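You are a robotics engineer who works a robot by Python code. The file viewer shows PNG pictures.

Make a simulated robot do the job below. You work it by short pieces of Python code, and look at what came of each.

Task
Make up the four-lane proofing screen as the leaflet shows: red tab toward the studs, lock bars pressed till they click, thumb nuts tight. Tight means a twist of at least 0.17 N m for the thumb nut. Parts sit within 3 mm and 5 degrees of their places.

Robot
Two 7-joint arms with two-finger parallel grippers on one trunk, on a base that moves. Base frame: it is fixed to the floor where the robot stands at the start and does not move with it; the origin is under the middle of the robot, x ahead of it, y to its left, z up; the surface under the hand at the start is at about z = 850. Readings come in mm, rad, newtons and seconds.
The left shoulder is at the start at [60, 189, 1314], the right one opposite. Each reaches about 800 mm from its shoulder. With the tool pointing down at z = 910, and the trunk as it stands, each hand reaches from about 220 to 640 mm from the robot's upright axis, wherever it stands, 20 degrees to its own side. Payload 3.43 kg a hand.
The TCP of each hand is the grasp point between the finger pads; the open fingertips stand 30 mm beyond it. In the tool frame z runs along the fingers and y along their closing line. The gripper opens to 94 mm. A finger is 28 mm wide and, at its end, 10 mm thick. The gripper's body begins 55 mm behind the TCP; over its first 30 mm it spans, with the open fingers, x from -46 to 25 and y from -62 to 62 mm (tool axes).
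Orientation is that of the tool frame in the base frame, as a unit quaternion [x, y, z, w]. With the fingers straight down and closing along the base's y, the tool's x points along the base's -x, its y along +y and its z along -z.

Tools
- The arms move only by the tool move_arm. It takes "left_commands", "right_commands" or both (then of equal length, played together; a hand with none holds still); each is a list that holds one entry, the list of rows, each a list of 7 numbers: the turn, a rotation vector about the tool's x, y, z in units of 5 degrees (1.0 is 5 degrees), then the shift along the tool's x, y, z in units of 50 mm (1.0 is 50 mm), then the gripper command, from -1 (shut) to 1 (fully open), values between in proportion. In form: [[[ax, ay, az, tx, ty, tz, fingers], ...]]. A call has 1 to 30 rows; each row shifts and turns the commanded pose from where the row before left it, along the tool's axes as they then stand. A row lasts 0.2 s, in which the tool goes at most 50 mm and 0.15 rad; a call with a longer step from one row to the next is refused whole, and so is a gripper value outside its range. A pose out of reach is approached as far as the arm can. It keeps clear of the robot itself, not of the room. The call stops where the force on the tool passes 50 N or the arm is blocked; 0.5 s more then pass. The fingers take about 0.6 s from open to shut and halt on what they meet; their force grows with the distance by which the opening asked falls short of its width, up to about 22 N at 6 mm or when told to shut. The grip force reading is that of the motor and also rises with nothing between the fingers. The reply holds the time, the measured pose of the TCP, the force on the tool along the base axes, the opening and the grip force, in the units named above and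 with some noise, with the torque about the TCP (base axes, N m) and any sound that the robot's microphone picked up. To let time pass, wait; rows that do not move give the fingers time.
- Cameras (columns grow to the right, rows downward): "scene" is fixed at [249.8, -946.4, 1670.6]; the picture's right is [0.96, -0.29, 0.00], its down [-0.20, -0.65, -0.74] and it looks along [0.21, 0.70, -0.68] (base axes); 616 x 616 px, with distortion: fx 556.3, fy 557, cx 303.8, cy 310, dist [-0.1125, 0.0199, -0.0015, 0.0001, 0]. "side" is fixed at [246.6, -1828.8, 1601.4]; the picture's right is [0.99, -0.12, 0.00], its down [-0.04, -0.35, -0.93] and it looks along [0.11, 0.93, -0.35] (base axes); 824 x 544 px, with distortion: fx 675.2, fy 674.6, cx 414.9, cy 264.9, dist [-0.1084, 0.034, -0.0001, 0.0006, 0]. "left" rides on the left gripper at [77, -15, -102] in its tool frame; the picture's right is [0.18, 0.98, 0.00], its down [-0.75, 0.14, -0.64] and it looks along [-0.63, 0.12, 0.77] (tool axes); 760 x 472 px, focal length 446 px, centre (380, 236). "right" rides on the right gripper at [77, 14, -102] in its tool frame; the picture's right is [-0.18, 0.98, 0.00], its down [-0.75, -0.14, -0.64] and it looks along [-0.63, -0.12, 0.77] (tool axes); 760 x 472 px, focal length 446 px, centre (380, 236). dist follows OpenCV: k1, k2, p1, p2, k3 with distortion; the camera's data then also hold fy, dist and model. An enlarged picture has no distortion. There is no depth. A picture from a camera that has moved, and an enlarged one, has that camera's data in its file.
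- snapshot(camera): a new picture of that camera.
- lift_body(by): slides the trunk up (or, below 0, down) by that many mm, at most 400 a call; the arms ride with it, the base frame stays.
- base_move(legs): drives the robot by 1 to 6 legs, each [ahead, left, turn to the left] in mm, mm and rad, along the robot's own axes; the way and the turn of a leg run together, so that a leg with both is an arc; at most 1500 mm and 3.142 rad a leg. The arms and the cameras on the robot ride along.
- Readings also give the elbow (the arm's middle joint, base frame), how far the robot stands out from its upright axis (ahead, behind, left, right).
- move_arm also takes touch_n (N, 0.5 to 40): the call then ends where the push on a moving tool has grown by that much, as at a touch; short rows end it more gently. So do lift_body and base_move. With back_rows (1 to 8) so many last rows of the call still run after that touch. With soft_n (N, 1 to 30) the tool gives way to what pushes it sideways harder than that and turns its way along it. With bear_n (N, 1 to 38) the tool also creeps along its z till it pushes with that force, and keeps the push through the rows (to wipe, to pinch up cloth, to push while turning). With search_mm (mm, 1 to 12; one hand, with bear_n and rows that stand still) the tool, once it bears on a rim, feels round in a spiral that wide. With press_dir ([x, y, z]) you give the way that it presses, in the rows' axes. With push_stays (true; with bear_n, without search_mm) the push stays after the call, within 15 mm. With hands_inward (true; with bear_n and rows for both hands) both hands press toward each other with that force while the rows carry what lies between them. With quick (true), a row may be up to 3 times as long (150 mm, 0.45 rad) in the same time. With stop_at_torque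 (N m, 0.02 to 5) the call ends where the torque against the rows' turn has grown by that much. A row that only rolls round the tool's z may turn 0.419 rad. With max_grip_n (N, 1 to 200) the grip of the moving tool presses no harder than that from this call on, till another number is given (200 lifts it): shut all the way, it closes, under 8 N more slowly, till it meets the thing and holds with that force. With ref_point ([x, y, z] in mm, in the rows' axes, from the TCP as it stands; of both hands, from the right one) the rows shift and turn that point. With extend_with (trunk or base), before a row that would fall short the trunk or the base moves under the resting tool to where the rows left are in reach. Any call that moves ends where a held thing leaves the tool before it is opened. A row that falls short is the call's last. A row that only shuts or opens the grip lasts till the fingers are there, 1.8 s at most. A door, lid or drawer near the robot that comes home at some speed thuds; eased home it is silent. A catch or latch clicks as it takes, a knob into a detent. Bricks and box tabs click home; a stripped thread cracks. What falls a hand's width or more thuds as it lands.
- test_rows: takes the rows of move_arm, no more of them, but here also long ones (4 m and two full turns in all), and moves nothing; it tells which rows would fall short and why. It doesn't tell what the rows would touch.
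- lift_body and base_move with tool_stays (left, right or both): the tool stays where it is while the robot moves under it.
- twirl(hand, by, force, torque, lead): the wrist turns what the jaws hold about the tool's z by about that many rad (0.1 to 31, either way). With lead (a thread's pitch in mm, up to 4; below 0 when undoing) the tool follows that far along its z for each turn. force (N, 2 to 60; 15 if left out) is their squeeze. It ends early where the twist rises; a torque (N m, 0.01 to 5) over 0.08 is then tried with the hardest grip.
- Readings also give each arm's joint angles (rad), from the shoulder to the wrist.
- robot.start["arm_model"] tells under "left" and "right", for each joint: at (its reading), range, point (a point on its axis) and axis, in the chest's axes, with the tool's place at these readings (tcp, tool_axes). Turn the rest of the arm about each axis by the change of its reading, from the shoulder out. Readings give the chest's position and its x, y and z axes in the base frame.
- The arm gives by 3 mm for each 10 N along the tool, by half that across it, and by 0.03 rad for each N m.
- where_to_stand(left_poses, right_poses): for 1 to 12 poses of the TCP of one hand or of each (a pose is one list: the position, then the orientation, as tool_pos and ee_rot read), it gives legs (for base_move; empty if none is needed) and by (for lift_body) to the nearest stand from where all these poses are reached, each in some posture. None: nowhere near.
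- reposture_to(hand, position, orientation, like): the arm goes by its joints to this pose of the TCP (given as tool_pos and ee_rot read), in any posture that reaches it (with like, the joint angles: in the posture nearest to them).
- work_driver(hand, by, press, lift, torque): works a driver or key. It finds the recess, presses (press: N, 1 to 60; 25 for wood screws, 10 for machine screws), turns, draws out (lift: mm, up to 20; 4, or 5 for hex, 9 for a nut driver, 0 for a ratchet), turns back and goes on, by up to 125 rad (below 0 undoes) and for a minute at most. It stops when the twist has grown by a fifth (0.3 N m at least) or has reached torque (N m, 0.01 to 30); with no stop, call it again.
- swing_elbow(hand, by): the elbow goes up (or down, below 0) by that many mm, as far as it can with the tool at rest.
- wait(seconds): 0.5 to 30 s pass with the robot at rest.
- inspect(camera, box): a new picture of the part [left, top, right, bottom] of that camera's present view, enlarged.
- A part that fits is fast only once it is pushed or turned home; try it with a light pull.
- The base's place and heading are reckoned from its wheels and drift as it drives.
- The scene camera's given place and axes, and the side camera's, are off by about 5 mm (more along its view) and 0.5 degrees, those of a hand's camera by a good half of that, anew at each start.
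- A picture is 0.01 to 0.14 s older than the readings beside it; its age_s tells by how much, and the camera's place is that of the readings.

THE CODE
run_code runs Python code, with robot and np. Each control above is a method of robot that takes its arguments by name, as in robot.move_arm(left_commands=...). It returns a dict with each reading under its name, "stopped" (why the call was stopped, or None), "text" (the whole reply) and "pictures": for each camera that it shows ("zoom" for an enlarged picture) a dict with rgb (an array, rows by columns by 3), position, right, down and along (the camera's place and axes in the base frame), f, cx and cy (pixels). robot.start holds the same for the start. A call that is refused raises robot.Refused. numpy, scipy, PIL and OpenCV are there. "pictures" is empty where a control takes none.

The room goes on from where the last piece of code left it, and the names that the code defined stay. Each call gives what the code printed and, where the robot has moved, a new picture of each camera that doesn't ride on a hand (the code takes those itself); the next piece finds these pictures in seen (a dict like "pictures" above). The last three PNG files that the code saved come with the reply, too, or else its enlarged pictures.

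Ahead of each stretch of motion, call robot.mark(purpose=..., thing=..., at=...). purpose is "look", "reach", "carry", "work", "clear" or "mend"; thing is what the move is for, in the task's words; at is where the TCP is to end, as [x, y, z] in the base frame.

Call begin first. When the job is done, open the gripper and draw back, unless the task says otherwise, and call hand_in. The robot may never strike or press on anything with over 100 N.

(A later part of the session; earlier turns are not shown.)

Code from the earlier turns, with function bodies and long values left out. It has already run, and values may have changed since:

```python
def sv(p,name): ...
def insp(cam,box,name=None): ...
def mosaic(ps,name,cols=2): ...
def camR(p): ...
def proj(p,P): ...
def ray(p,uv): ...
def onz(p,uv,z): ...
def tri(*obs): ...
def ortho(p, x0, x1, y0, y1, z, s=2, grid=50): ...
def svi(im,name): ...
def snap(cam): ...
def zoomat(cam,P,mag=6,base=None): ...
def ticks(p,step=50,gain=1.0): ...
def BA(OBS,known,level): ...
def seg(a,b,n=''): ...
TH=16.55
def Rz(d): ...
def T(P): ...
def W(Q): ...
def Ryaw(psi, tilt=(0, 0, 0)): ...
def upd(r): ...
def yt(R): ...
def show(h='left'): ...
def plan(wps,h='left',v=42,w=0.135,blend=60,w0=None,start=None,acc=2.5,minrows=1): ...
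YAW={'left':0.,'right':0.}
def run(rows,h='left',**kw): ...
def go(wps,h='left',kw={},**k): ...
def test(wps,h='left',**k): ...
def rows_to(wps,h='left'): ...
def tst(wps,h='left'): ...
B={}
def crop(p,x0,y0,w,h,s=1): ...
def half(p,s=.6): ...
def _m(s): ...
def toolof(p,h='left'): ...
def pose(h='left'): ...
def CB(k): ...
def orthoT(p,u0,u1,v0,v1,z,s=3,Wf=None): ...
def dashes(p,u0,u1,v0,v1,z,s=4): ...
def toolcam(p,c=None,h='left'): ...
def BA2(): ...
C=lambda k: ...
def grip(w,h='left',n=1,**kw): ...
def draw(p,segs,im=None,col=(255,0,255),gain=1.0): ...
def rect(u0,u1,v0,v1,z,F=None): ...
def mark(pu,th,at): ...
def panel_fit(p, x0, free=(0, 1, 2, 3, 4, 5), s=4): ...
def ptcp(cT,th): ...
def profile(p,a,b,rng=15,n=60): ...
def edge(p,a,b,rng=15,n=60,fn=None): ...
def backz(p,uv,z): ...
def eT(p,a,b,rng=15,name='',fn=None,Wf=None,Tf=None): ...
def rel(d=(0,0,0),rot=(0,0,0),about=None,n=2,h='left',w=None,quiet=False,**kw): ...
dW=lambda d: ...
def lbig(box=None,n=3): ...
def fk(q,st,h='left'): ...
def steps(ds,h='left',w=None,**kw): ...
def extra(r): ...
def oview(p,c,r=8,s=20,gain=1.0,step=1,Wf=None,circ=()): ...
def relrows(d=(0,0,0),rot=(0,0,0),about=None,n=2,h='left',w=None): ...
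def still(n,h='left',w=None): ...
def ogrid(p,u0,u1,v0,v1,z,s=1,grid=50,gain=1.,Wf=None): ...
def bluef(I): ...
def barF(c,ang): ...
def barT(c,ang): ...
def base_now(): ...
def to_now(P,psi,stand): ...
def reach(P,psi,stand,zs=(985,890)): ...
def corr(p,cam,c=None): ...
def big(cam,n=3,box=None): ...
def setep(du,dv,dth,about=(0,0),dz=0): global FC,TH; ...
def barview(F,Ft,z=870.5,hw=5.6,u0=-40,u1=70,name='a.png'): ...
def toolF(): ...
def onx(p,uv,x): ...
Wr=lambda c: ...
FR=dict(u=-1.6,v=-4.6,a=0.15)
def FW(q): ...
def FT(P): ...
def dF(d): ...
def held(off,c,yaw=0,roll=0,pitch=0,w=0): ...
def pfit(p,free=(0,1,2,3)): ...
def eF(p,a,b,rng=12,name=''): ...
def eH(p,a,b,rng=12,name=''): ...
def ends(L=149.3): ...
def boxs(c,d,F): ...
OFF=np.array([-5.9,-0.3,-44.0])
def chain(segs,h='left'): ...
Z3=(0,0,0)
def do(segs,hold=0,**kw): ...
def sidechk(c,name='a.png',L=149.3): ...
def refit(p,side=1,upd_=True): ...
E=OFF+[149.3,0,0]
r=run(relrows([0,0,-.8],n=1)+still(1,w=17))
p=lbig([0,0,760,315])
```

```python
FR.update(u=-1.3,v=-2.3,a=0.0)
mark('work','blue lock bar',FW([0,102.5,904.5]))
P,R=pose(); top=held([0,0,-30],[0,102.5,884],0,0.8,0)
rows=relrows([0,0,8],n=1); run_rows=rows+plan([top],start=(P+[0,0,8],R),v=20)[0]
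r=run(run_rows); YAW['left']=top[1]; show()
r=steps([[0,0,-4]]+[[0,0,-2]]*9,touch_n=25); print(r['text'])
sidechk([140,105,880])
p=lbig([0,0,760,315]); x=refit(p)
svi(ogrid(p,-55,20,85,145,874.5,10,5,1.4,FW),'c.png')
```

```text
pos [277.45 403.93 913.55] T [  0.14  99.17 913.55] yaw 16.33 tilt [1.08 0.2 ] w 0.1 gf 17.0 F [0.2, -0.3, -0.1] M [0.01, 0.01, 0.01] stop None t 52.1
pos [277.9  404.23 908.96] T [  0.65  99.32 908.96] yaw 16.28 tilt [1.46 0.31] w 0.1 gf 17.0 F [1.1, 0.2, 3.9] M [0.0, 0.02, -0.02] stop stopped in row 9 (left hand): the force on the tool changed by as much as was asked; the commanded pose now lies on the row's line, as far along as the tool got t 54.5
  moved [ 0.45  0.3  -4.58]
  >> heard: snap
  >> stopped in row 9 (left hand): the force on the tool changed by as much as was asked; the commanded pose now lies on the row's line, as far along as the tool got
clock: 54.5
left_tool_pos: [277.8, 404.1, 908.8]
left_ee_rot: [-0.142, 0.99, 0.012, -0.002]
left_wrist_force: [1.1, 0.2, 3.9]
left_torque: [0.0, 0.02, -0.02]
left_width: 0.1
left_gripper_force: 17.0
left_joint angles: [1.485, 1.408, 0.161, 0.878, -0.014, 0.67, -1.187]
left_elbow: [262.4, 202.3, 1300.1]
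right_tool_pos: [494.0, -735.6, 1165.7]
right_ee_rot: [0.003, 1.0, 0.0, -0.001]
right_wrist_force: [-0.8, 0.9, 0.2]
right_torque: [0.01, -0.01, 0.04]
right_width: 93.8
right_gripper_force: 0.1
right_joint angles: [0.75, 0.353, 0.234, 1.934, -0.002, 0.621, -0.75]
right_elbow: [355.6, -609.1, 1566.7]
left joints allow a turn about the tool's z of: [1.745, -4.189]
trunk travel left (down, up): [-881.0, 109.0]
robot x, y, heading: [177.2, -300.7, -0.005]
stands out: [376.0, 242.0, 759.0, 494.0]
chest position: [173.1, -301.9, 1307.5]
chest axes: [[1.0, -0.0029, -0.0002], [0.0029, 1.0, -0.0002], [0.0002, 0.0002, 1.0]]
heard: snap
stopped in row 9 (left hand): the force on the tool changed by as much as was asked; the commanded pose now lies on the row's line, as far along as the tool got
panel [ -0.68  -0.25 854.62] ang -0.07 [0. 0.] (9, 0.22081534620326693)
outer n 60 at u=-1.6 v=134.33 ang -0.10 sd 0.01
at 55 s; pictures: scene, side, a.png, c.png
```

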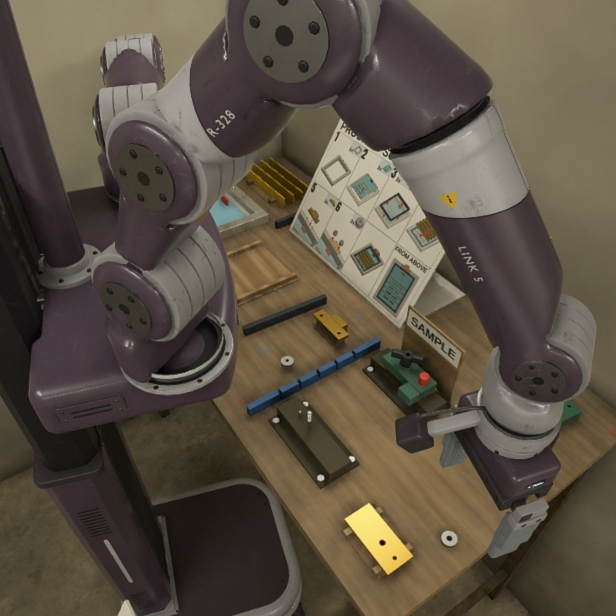

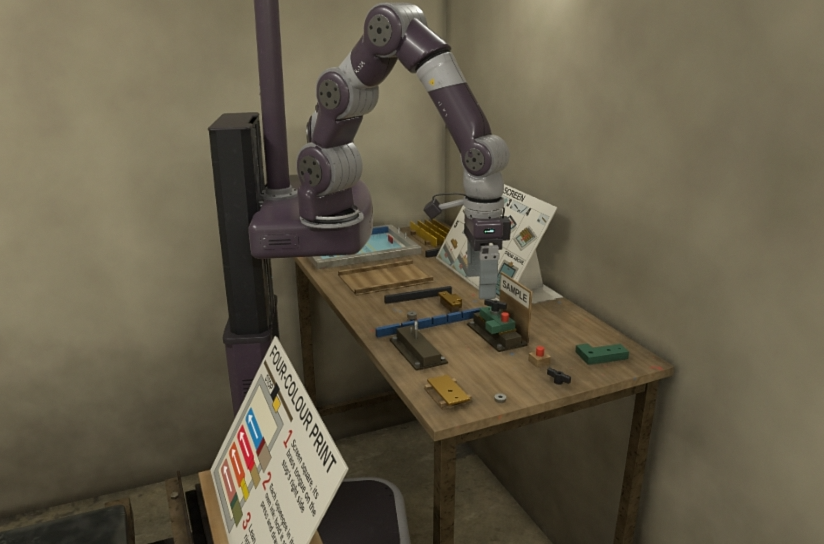

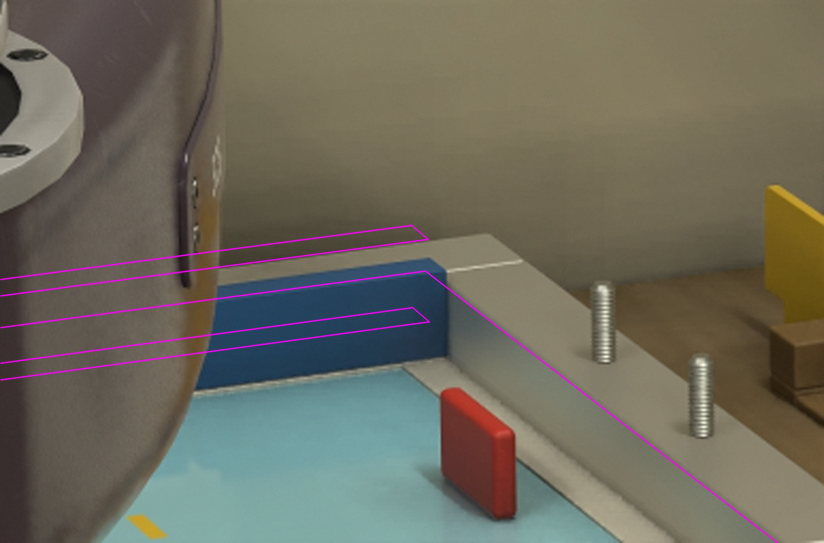

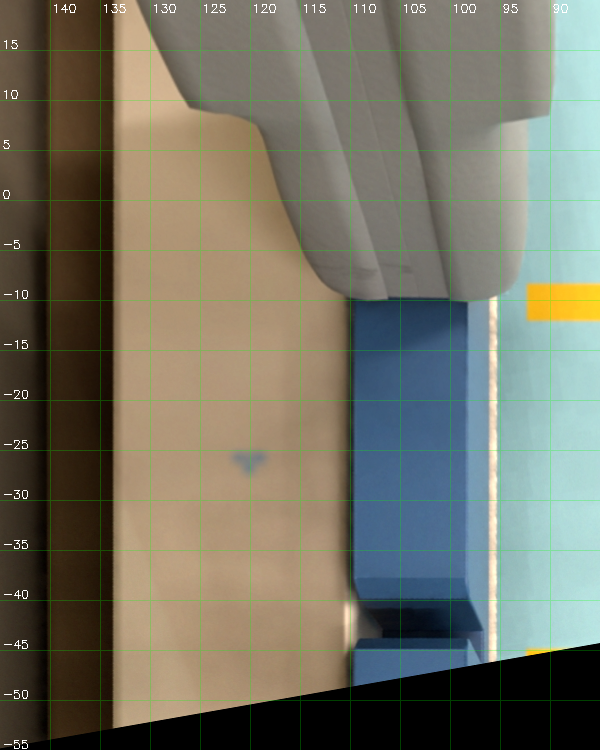

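```python
F,Ft=barF((-17.5,-634),0.1),barT((-17.5,-634),0.1); ps=TH+.1
mark('reach','blue lock bar',F([0,0,894.3]))
P,R=pose()
wps=[(P+dW([0,-6,45]),ps,10),(W([40,-150,970]),ps,28),(W([75,-390,970]),ps,28),(F([3,5,960]),ps,28),(F([0,0,918]),ps,28)]
def safe_go(wps,**k):
    rows,Q=plan(wps,**k); t=robot.test_rows(left_commands=[rows[:30]])['text']
    if 'every row' not in t: raise Exception(t)
    r=go(wps,**k); extra(r)
    if r['stopped']: raise Exception(r['stopped'])
    return r
r=safe_go(wps,v=46)
p=barview(F,Ft)
```

```text
pos [ 472.23 -303.86  914.36] T [ -14.77 -634.79  914.36] yaw 16.65 tilt [-0.02 -0.06] w 28.7 gf 0.0 F [0.5, 0.6, 0.2] M [0.02, 0.05, 0.0] stop None t 59.9
  rows 21 err [ 2.84  0.02 -3.64]
left edge n 53 at u=16.2 v=5.83 ang 0.17 sd 0.06
tcp [  2.73  -0.79 914.36]
at 60 s; pictures: scene, side, a.png
```

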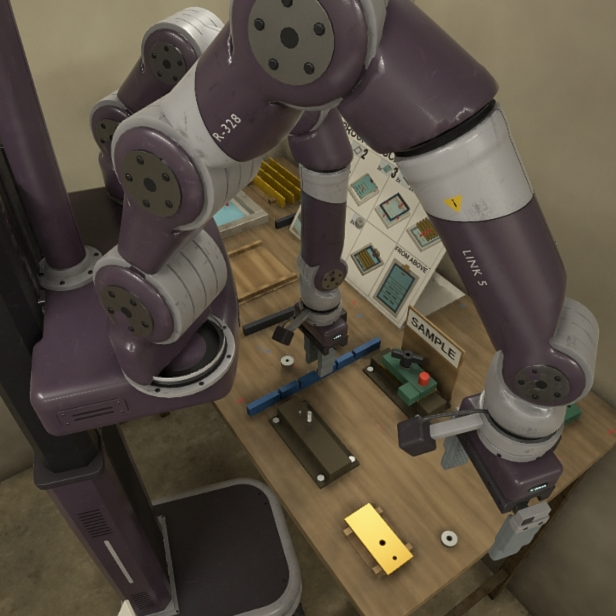

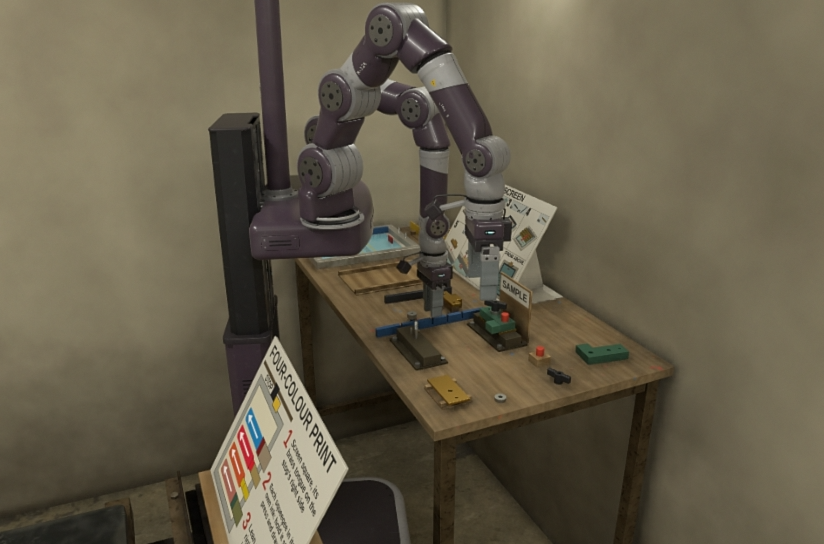

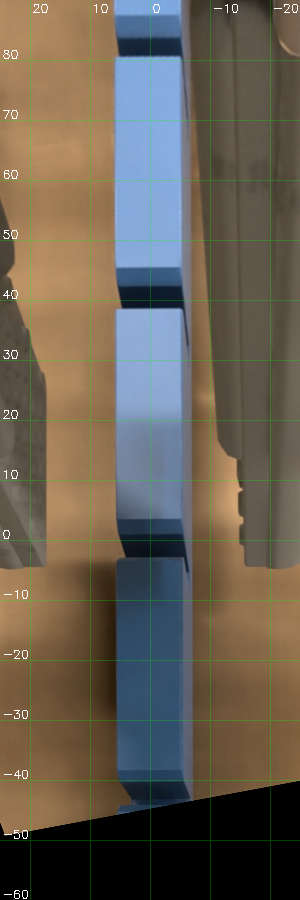

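```python
r=go([(F([1.5,0.2,893.8]),ps+.15,24)],v=15)
r=grip(0)
def barin():
    Hf,Ht=toolF(); p=lbig([253,0,507,315])
    svi(ogrid(p,-60,10,-15,15,-23.5,14,5,1.2,Hf),'a.png')
    eH(p,[-36,5.6,-23.5],[-19,5.6,-23.5],14,'left');eH(p,[-36,-5.6,-23.5],[-19,-5.6,-23.5],5,'right'); return p
p=barin()
```

```text
pos [ 467.27 -301.77  895.39] T [ -18.92 -631.36  895.39] yaw 16.72 tilt [0.15 0.17] w 25.5 gf 0.0 F [-0.3, 0.5, 0.3] M [0.0, -0.02, 0.01] stop None t 61.2
  rows 4 err [-3.5   1.5   1.59]
pos [ 467.37 -303.22  895.27] T [ -19.25 -632.79  895.27] yaw 16.72 tilt [0.11 0.17] w 10.8 gf 22.2 F [-0.1, -0.1, 2.3] M [-0.03, -0.05, 0.03] stop None t 61.7
left n 60 at u=-27.5 v=5.44 ang 0.20 sd 0.01
right n 60 at u=-27.5 v=-5.60 ang -0.13 sd 0.02
at 62 s; pictures: scene, side, a.png
```

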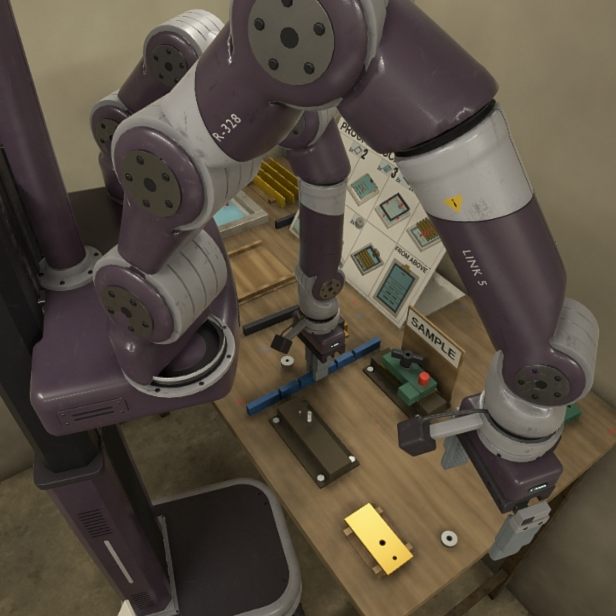

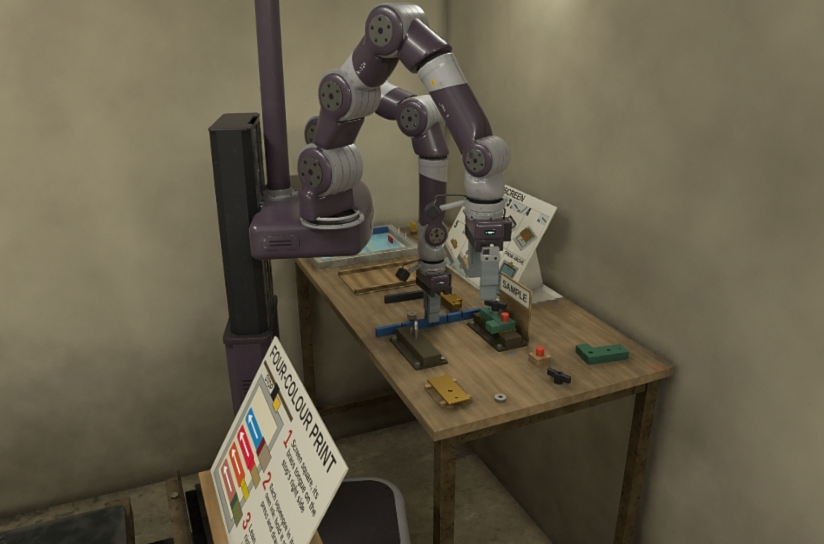

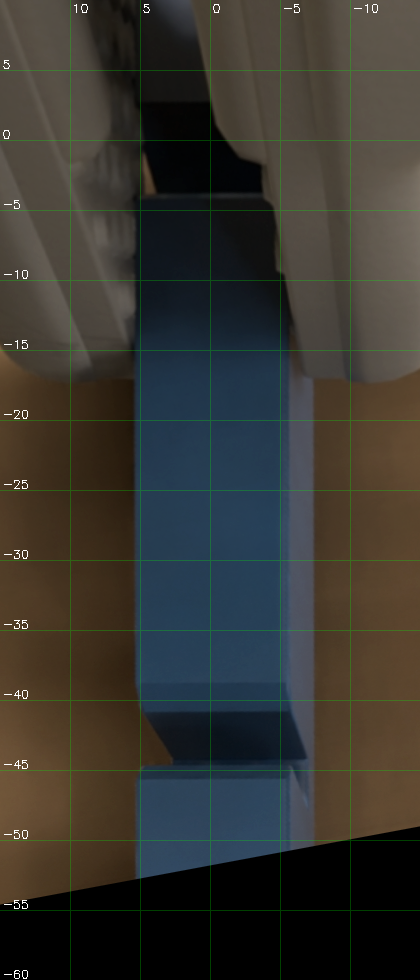

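```python
OFF=np.array([0.3,0,-46.1]); P,R=pose()
fin=held(OFF,[-3,-101.5,886],0,0,2)
mark('carry','blue lock bar',held(OFF,[0,-105.4,858])[0])
wps=[(P+[0,0,65],ps,0),(W([52,-400,968]),ps,0),held(OFF,[0,-108,915],0,0,2),fin]
r=safe_go(wps,v=44)
B['l13']=big('left'); p=CB('l13'); svi(ticks(half(p,.5)),'a.png'); x=pfit(p)
eF(p,[-30,-134.8,873],[25,-134.8,873],30,'right outer'); eF(p,[-35,-111,873],[-10,-111,873],12,'right inner')
eH(p,[-36,5.6,-25.1],[-19,5.6,-25.1],14,'left');eH(p,[-36,-5.6,-25.1],[-19,-5.6,-25.1],5,'right');eH(p,[-38.3,-4,-25.1],[-38.3,4,-25.1],8,'notch')
ends(); sidechk([140,-105,880],'b.png')
```

```text
pos [330.91 211.66 931.28] T [  -3.39 -100.37  931.28] yaw 16.82 tilt [-0.79  1.88] w 10.8 gf 21.9 F [-0.3, 0.9, -0.4] M [0.01, 0.0, -0.01] stop None t 66.6
  rows 17 err [-1.36  3.18 -0.8 ]
panel [  1.13   1.38 852.92] ang -0.05 [0. 0.] (16, 0.4184841994542694)
right outer n 60 at u=-2.6 v=-133.94 ang -0.09 sd 0.01
right inner n 60 at u=-22.5 v=-110.39 ang -0.03 sd 0.00
left n 60 at u=-27.6 v=5.54 ang -0.37 sd 0.03
right n 60 at u=-27.6 v=-5.52 ang -0.30 sd 0.03
notch n 58 at v=0.0 u=-38.08 ang 0.79 sd 0.06
held ends [-152.62  -98.94  890.48] [ -3.42 -98.25 885.2 ] [145.79 -97.55 879.92] tip z 901.3
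at 67 s; pictures: scene, side, a.png, b.png
```

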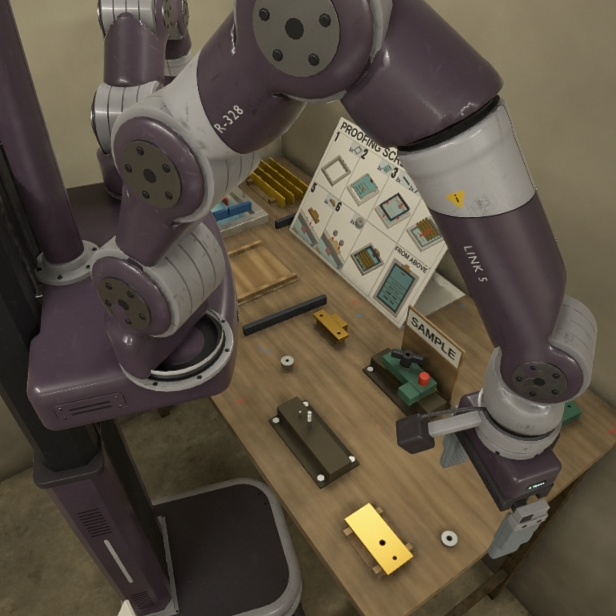

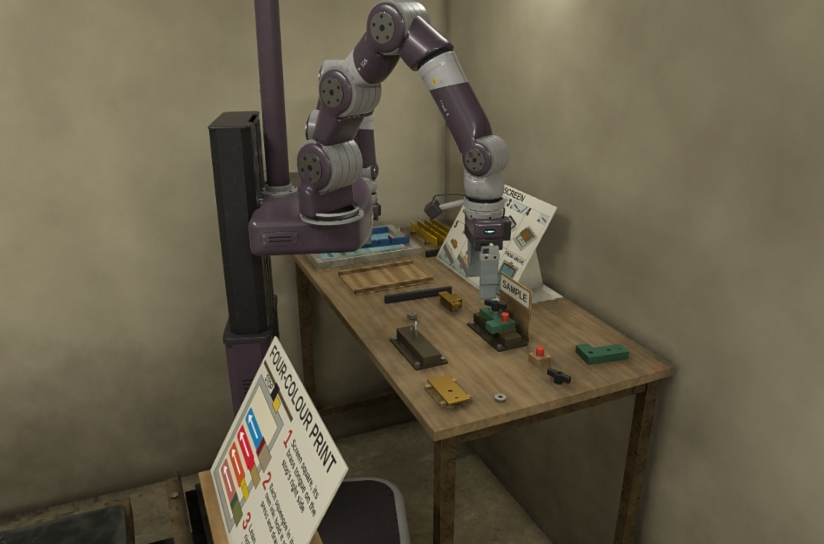

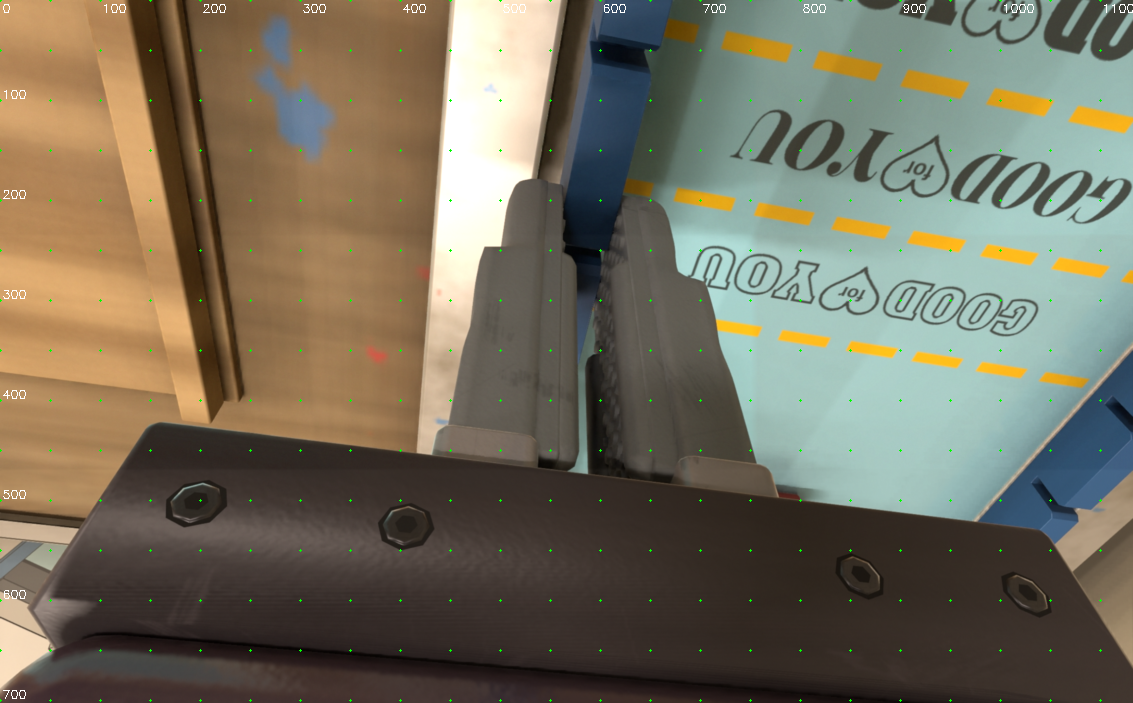

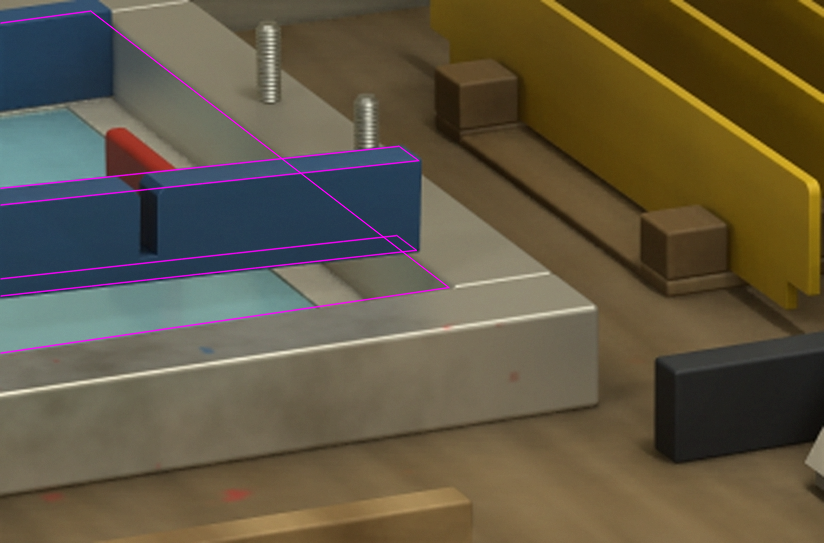

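```python
FR.update(u=0.0,v=-1.6,a=-0.05); OFF=np.array([0.5,0,-46.1]); E=OFF+[149.3,0,0]
r=do([([1.5,-3,-5],Z3,OFF,1),([0,0,-7.5],Z3,OFF,2),([3.8,0,0],Z3,OFF,3)],touch_n=3); ends()
p=lbig([253,0,760,315]); x=pfit(p); eF(p,[-30,-134.8,873],[-5,-134.8,873],30,'right outer')
sidechk([140,-105,880],'b.png')
```

```text
pos [336.16 208.79 918.07] T [   0.83 -104.61  918.07] yaw 16.62 tilt [-0.92  1.91] w 10.8 gf 22.0 F [-1.0, -0.6, -0.7] M [-0.01, 0.06, -0.02] stop None t 68.2
held ends [-149.46 -103.59  877.44] [  -0.26 -103.28  871.98] [ 148.94 -102.97  866.52] tip z 888.1
panel [ -0.85   0.17 853.74] ang -0.21 [0. 0.] (15, 0.4344161908124988)
right outer n 60 at u=-17.5 v=-135.17 ang -0.23 sd 0.01
at 68 s; pictures: scene, side, b.png
```

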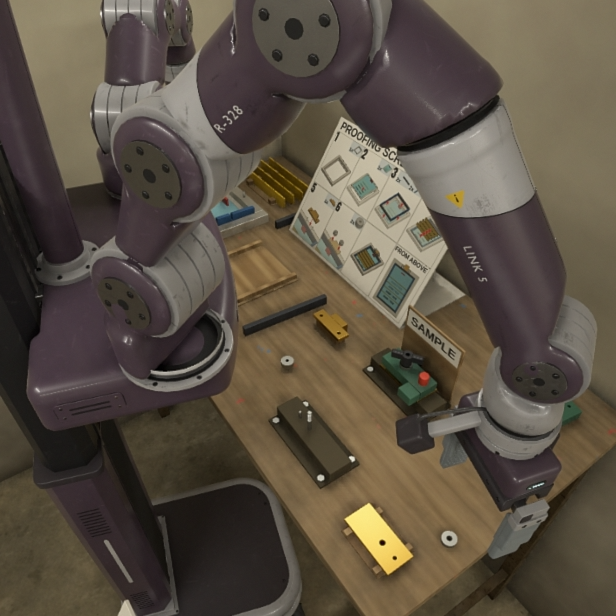

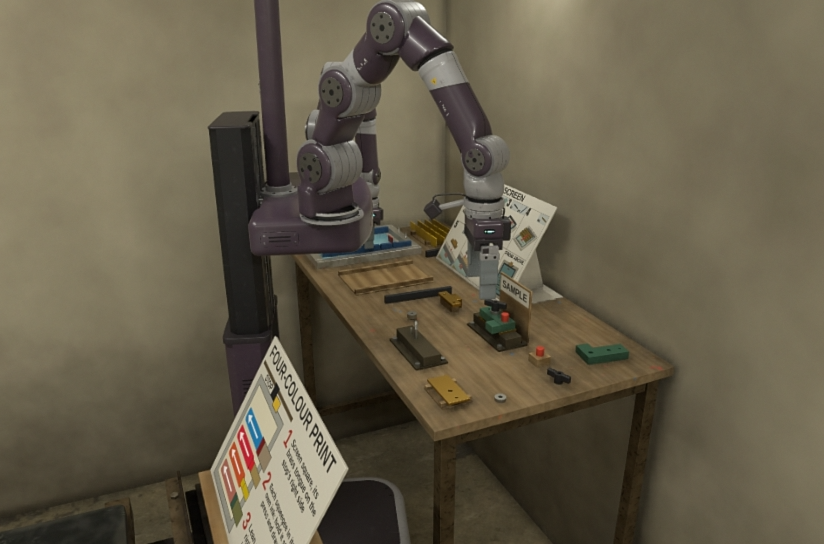

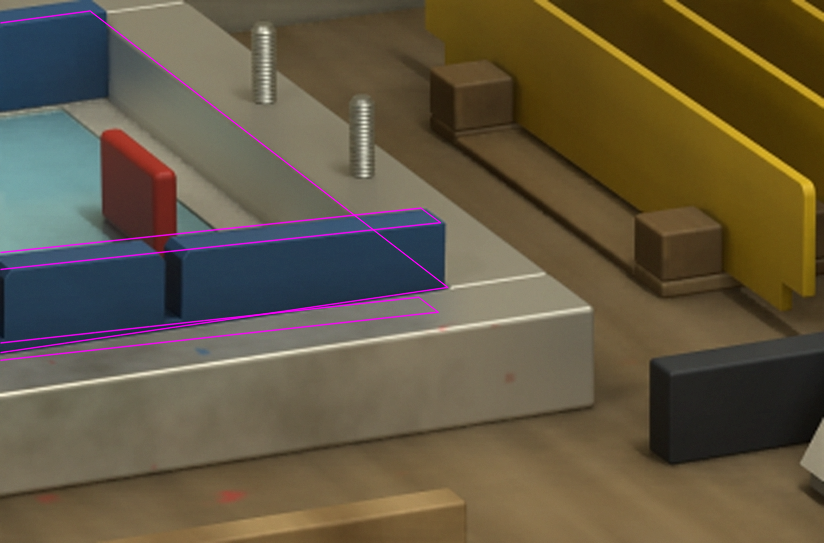

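```python
r=do([([0.1,0,-1.5],(0,-2.1,0),E,3),([0,-2.0,-4],(.35,0,0),OFF,3),([0,0,-2.3],Z3,OFF,2)],touch_n=4); ends()
p=lbig([253,0,760,315]); x=pfit(p); eF(p,[-35,-134.8,873],[-15,-134.8,873],30,'right outer')
sidechk([140,-105,880],'b.png')
svi(ogrid(p,-55,20,-145,-85,876,10,5,1.2,FW),'c.png')
```

```text
pos [335.99 207.33 904.58] T [   0.25 -105.96  904.58] yaw 16.63 tilt [ 0.32 -0.15] w 10.8 gf 21.9 F [-0.1, 1.2, -0.1] M [0.08, 0.01, 0.06] stop None t 70.2
held ends [-148.27 -104.48  857.88] [   1.03 -104.14  858.49] [ 150.32 -103.81  859.09] tip z 874.6
panel [  0.13   0.66 852.68] ang 0.13 [0. 0.] (14, 0.3179637275542291)
right outer n 60 at u=-25.0 v=-134.66 ang 0.14 sd 0.01
at 70 s; pictures: scene, side, b.png, c.png
```

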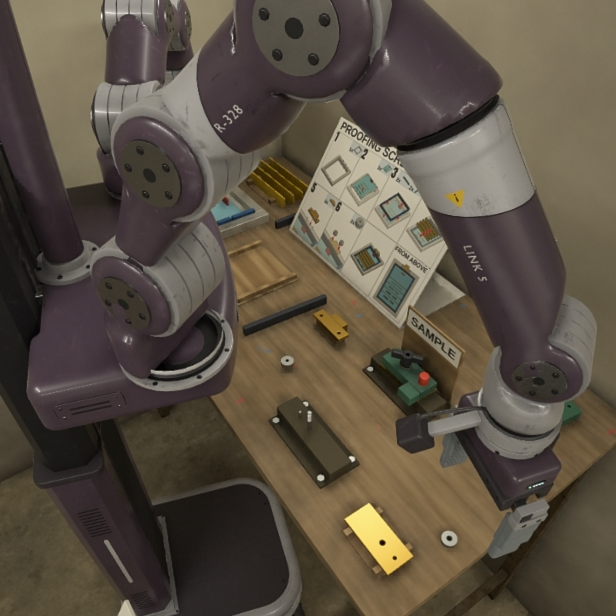

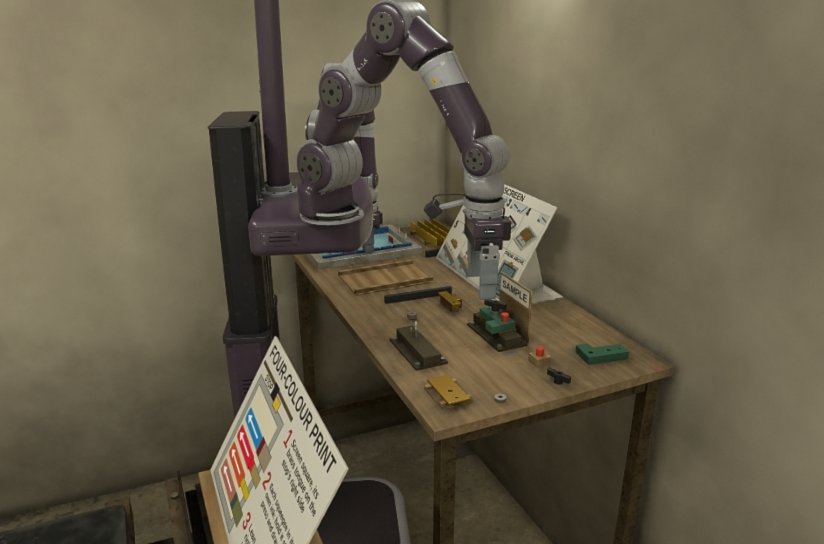

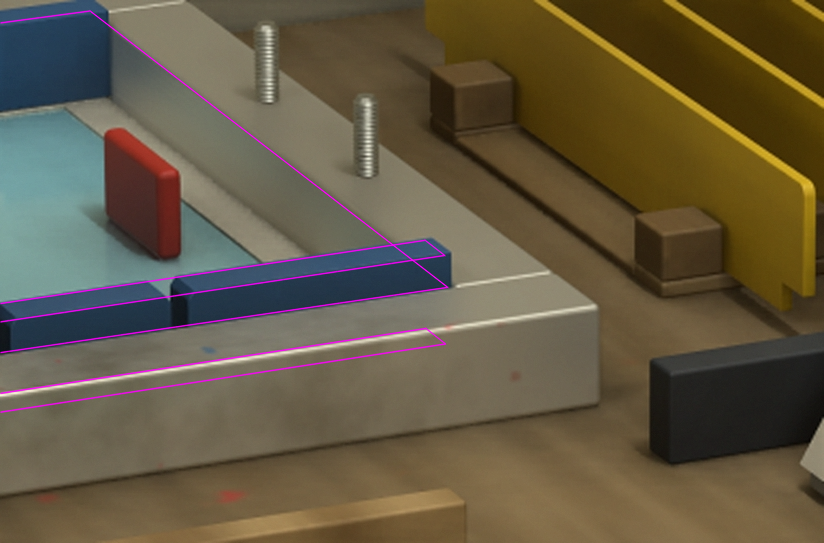

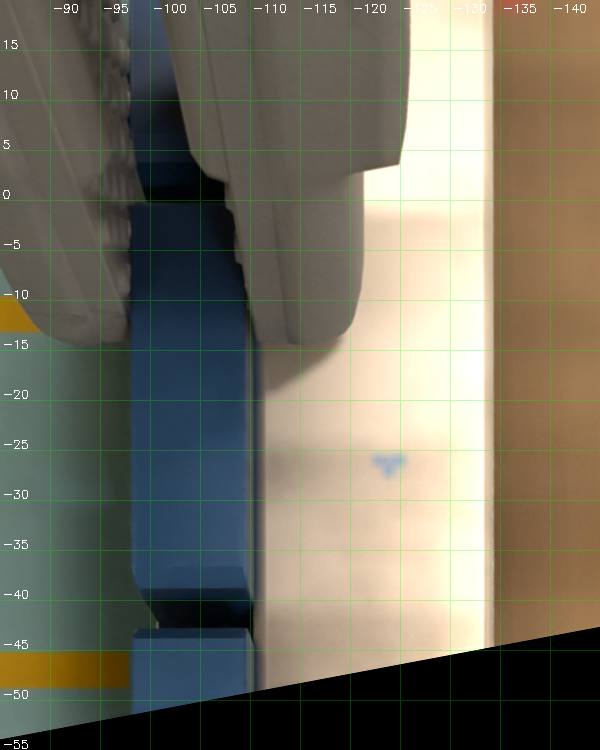

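```python
r=run(still(1,w=17)); extra(r)
def press_bar(c,yaw,name,roll=0,pitch=0):
    mark('work',name,FW([c[0],c[1],906]))
    P,R=pose(); top=held([0,0,-30],[c[0],c[1],884],yaw,roll,pitch)
    rows=relrows([0,0,9],n=1)+plan([top],start=(P+[0,0,9],R),v=20)[0]
    r=run(rows); YAW['left']=top[1]; show(); extra(r)
    return steps([[0,0,-4]]+[[0,0,-2]]*9,touch_n=25)
p=lbig([253,0,507,315]); svi(ogrid(p,-55,20,-145,-85,876,8,5,1.2,FW),'a.png')
e=eF(p,[-36,-99,877],[-19,-99,877],20,'bar inner edge')
if abs(FT(backz(p,e,877))[:,1].mean()+99.3)<1.8:
    r=press_bar((0,-103),0,'blue lock bar')
sidechk([140,-105,880],'b.png')
p=lbig([253,0,760,315]); x=pfit(p); svi(ogrid(p,-55,20,-145,-85,876,8,5,1.2,FW),'c.png')
```

```text
>> left_mean force: [-0.14, 0.49, 0.01]
  >> right_mean force: [0.4, -0.25, -0.29]
bar inner edge n 60 at u=-27.5 v=-99.13 ang 0.04 sd 0.02
pos [336.17 208.82 914.38] T [   0.85 -104.58  914.38] yaw 16.70 tilt [-0.07  0.06] w 0.0 gf 17.2 F [-0.2, -0.1, -0.8] M [-0.01, 0.02, 0.02] stop None t 71.8
pos [336.77 209.71 908.82] T [   1.68 -103.91  908.82] yaw 16.72 tilt [-0.09 -0.06] w 0.0 gf 16.4 F [-1.2, 0.3, 3.9] M [0.03, -0.03, 0.02] stop stopped in row 9 (left hand): the force on the tool changed by as much as was asked; the commanded pose now lies on the row's line, as far along as the tool got t 74.1
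  moved [ 0.61  0.89 -5.56]
  >> heard: snap
  >> stopped in row 9 (left hand): the force on the tool changed by as much as was asked; the commanded pose now lies on the row's line, as far along as the tool got
panel [  0.91  -0.29 854.27] ang 0.23 [0. 0.] (15, 0.3873524120212437)
at 74 s; pictures: scene, side, a.png, b.png, c.png
```

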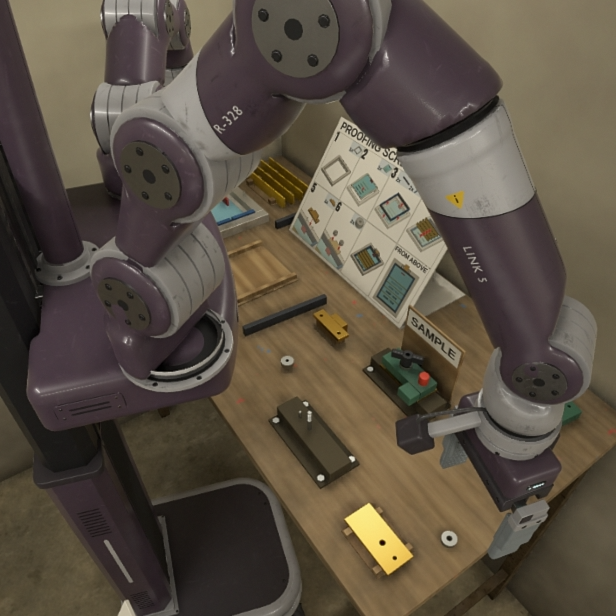

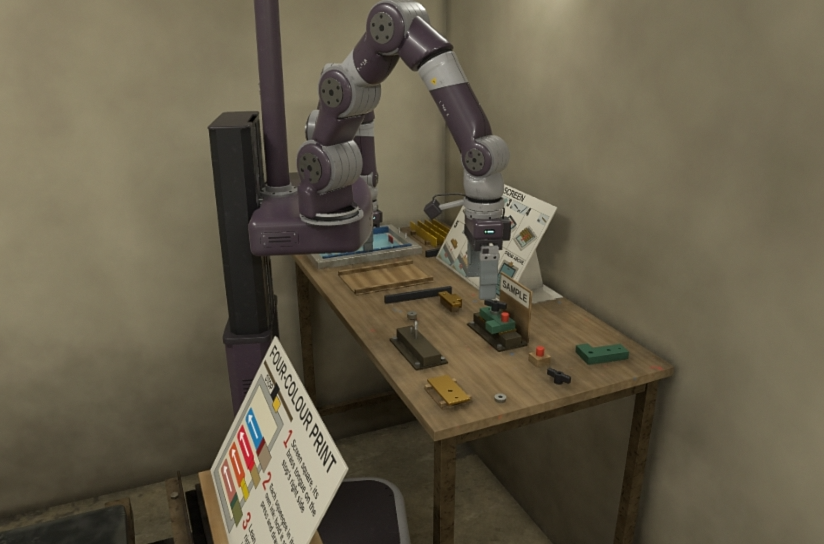

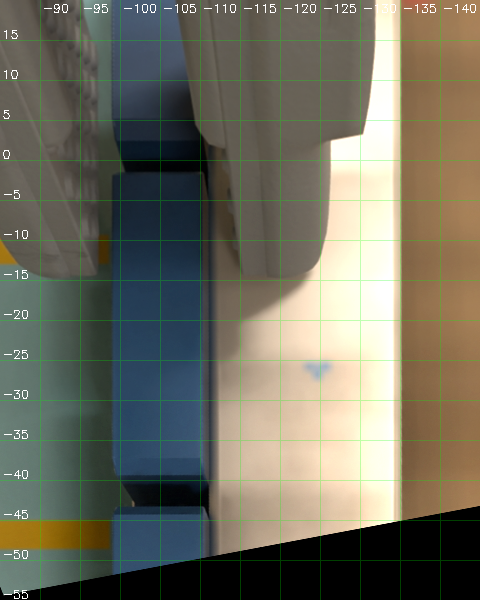

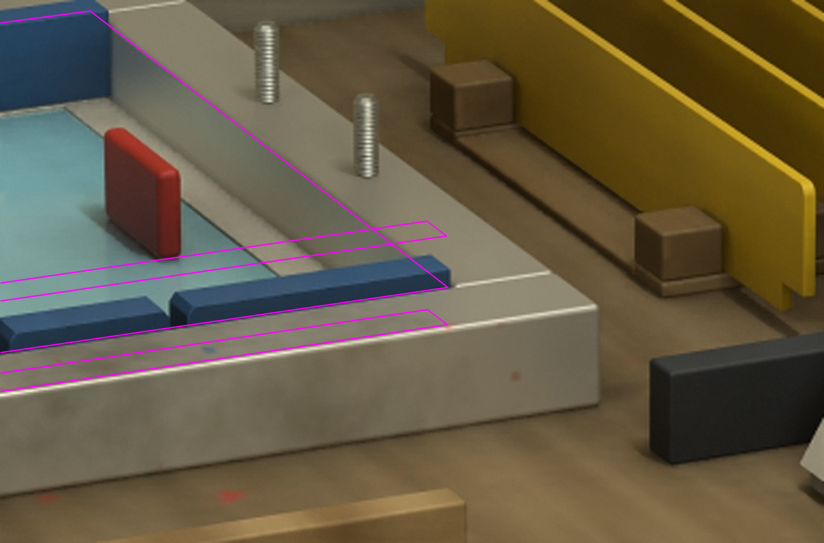

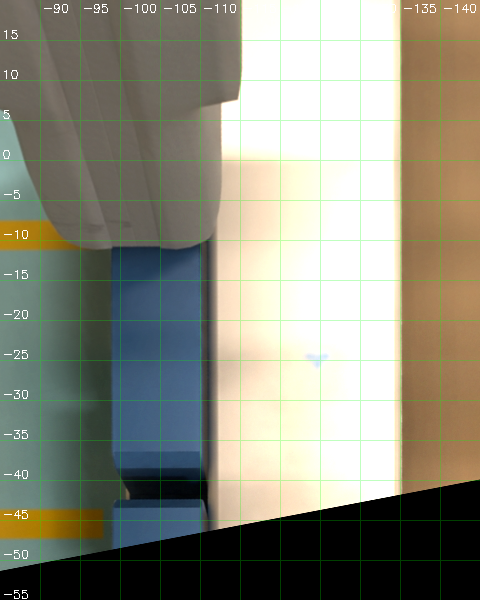

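```python
FR.update(u=0.5,v=-1.7,a=0.12)
F,Ft=barF((21.5,-463.5),-3.8),barT((21.5,-463.5),-3.8); ps=TH-3.8
mark('reach','black lock bar',F([0,0,894]))
P,R=pose()
wps=[(P+[0,0,45],TH,10),(F([8,60,955]),ps,28),(F([0,0,921]),ps,28)]
r=safe_go(wps,v=44)
B['l14']=big('left'); p=CB('l14'); svi(ticks(half(p,.5)),'b.png')
svi(ogrid(p,-60,110,-25,25,870.5,6,10,1.5,F),'a.png')
eT(p,[-35,5.4,870.5],[85,5.4,870.5],20,'left edge',Wf=F,Tf=Ft);eT(p,[97,-4,870.5],[97,4,870.5],14,'end',Wf=F,Tf=Ft); print(Ft(pose()[0]))
```

```text
pos [ 456.47 -131.99  917.15] T [  19.09 -465.54  917.15] yaw 12.73 tilt [0.22 0.13] w 28.0 gf 0.1 F [-0.7, -0.3, 0.2] M [-0.01, 0.02, -0.02] stop None t 76.9
  rows 12 err [-1.73 -2.64 -3.85]
left edge n 57 at u=27.9 v=7.35 ang 0.15 sd 0.04
end n 60 at v=-0.2 u=93.98 ang -0.09 sd 0.03
[ -2.27  -2.2  917.15]
at 77 s; pictures: scene, side, b.png, a.png
```

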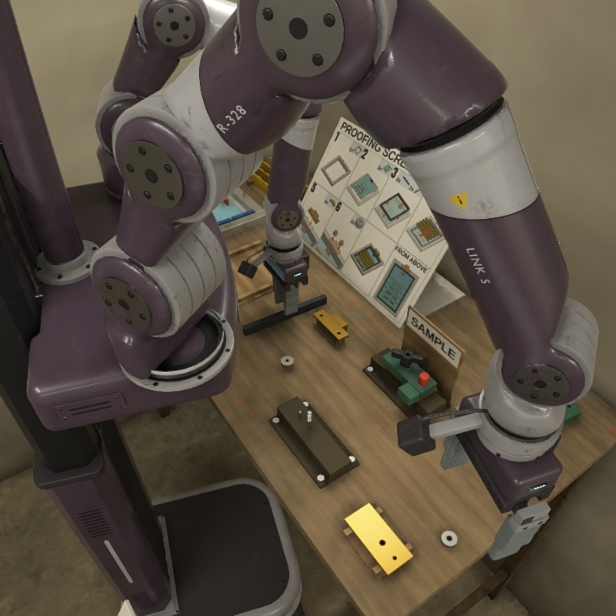

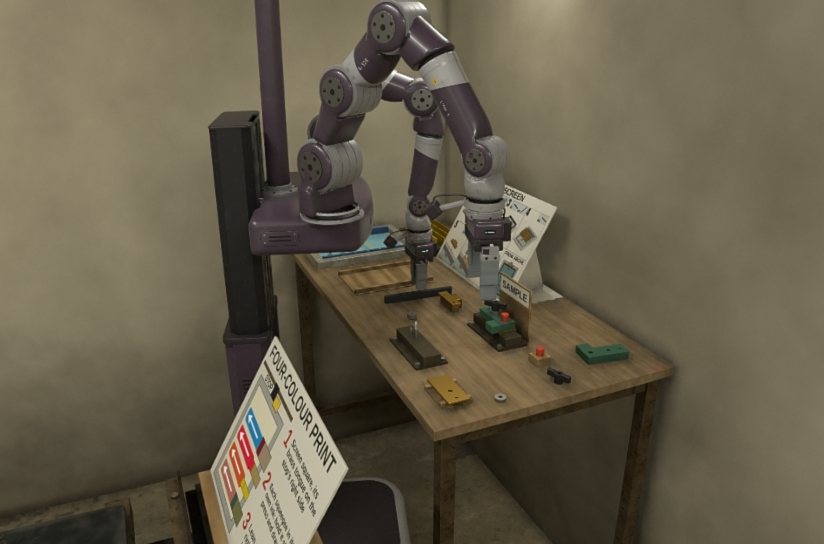

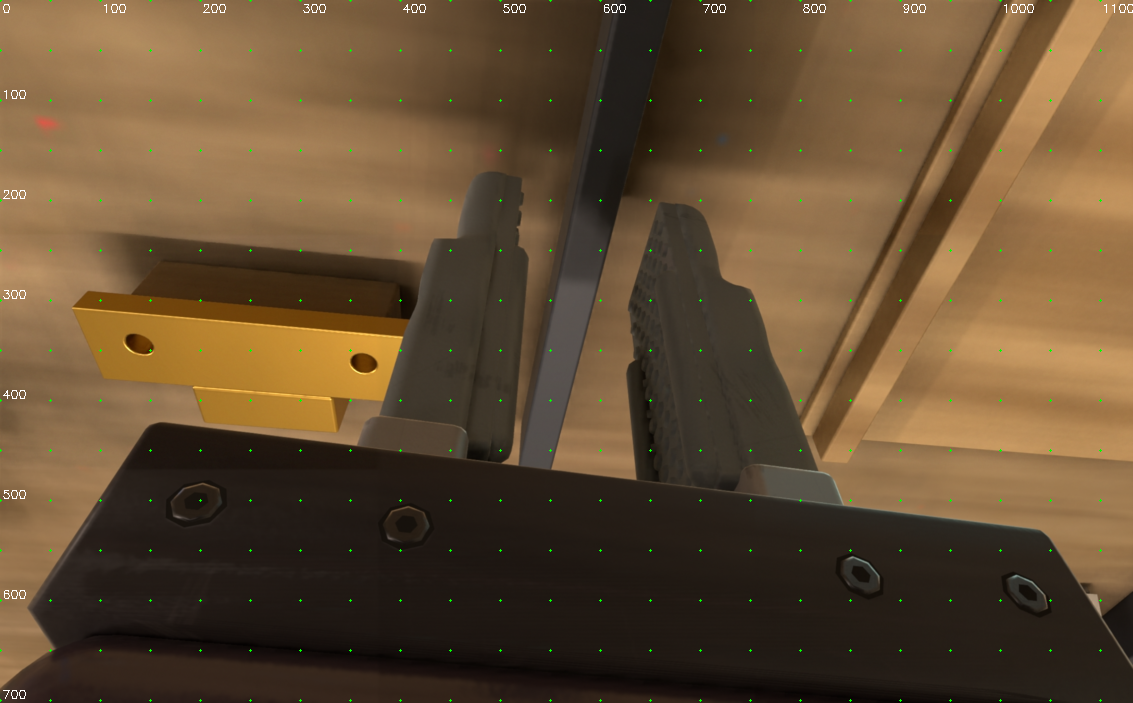

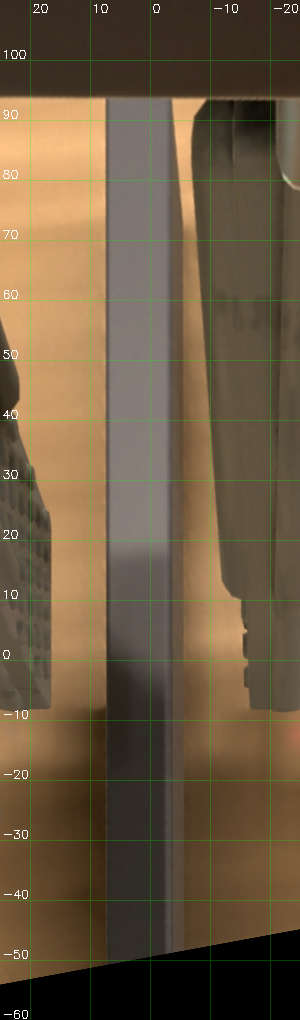

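```python
r=go([(F([0,1.2,893.6]),ps+.15,24)],v=15)
r=grip(0)
Hf,Ht=toolF(); p=lbig([253,0,507,315]); eH(p,[-45,5.4,-23.5],[-19,5.4,-23.5],14,'left')
qs=corr(zoomat('scene',pose()[0]-[0,0,20],6),'scene'); qd=corr(zoomat('side',pose()[0]-[0,0,20],9),'side')
# side elevation in the plane of the bar's right face, and of the right finger's outer face
def elev(q,y,name=None,x0=-110,x1=110,z0=-55,z1=5,s=6):
    Hf,Ht=toolF(); return ogrid(q,z0,z1,-x1,-x0,y,s,10,1.6,lambda c:Hf(np.stack([-c[...,1],c[...,2],c[...,0]],-1)))
svi(np.vstack([elev(qd,-5.4),elev(qd,-15),elev(qs,-5.4),elev(qs,-15)]),'a.png')
```

```text
pos [ 457.27 -127.32  894.62] T [  21.18 -461.29  894.62] yaw 12.90 tilt [-0.48 -0.14] w 24.9 gf 0.0 F [0.8, 0.3, -0.3] M [0.03, -0.02, -0.01] stop None t 78.1
  rows 4 err [-0.67  0.86  1.02]
pos [ 457.41 -127.35  894.67] T [  21.31 -461.36  894.67] yaw 12.87 tilt [-0.48 -0.1 ] w 10.6 gf 22.1 F [-0.4, -0.6, 0.3] M [0.01, -0.09, 0.04] stop None t 79.2
left n 60 at u=-32.0 v=5.35 ang 0.16 sd 0.00
at 79 s; pictures: scene, side, a.png
```

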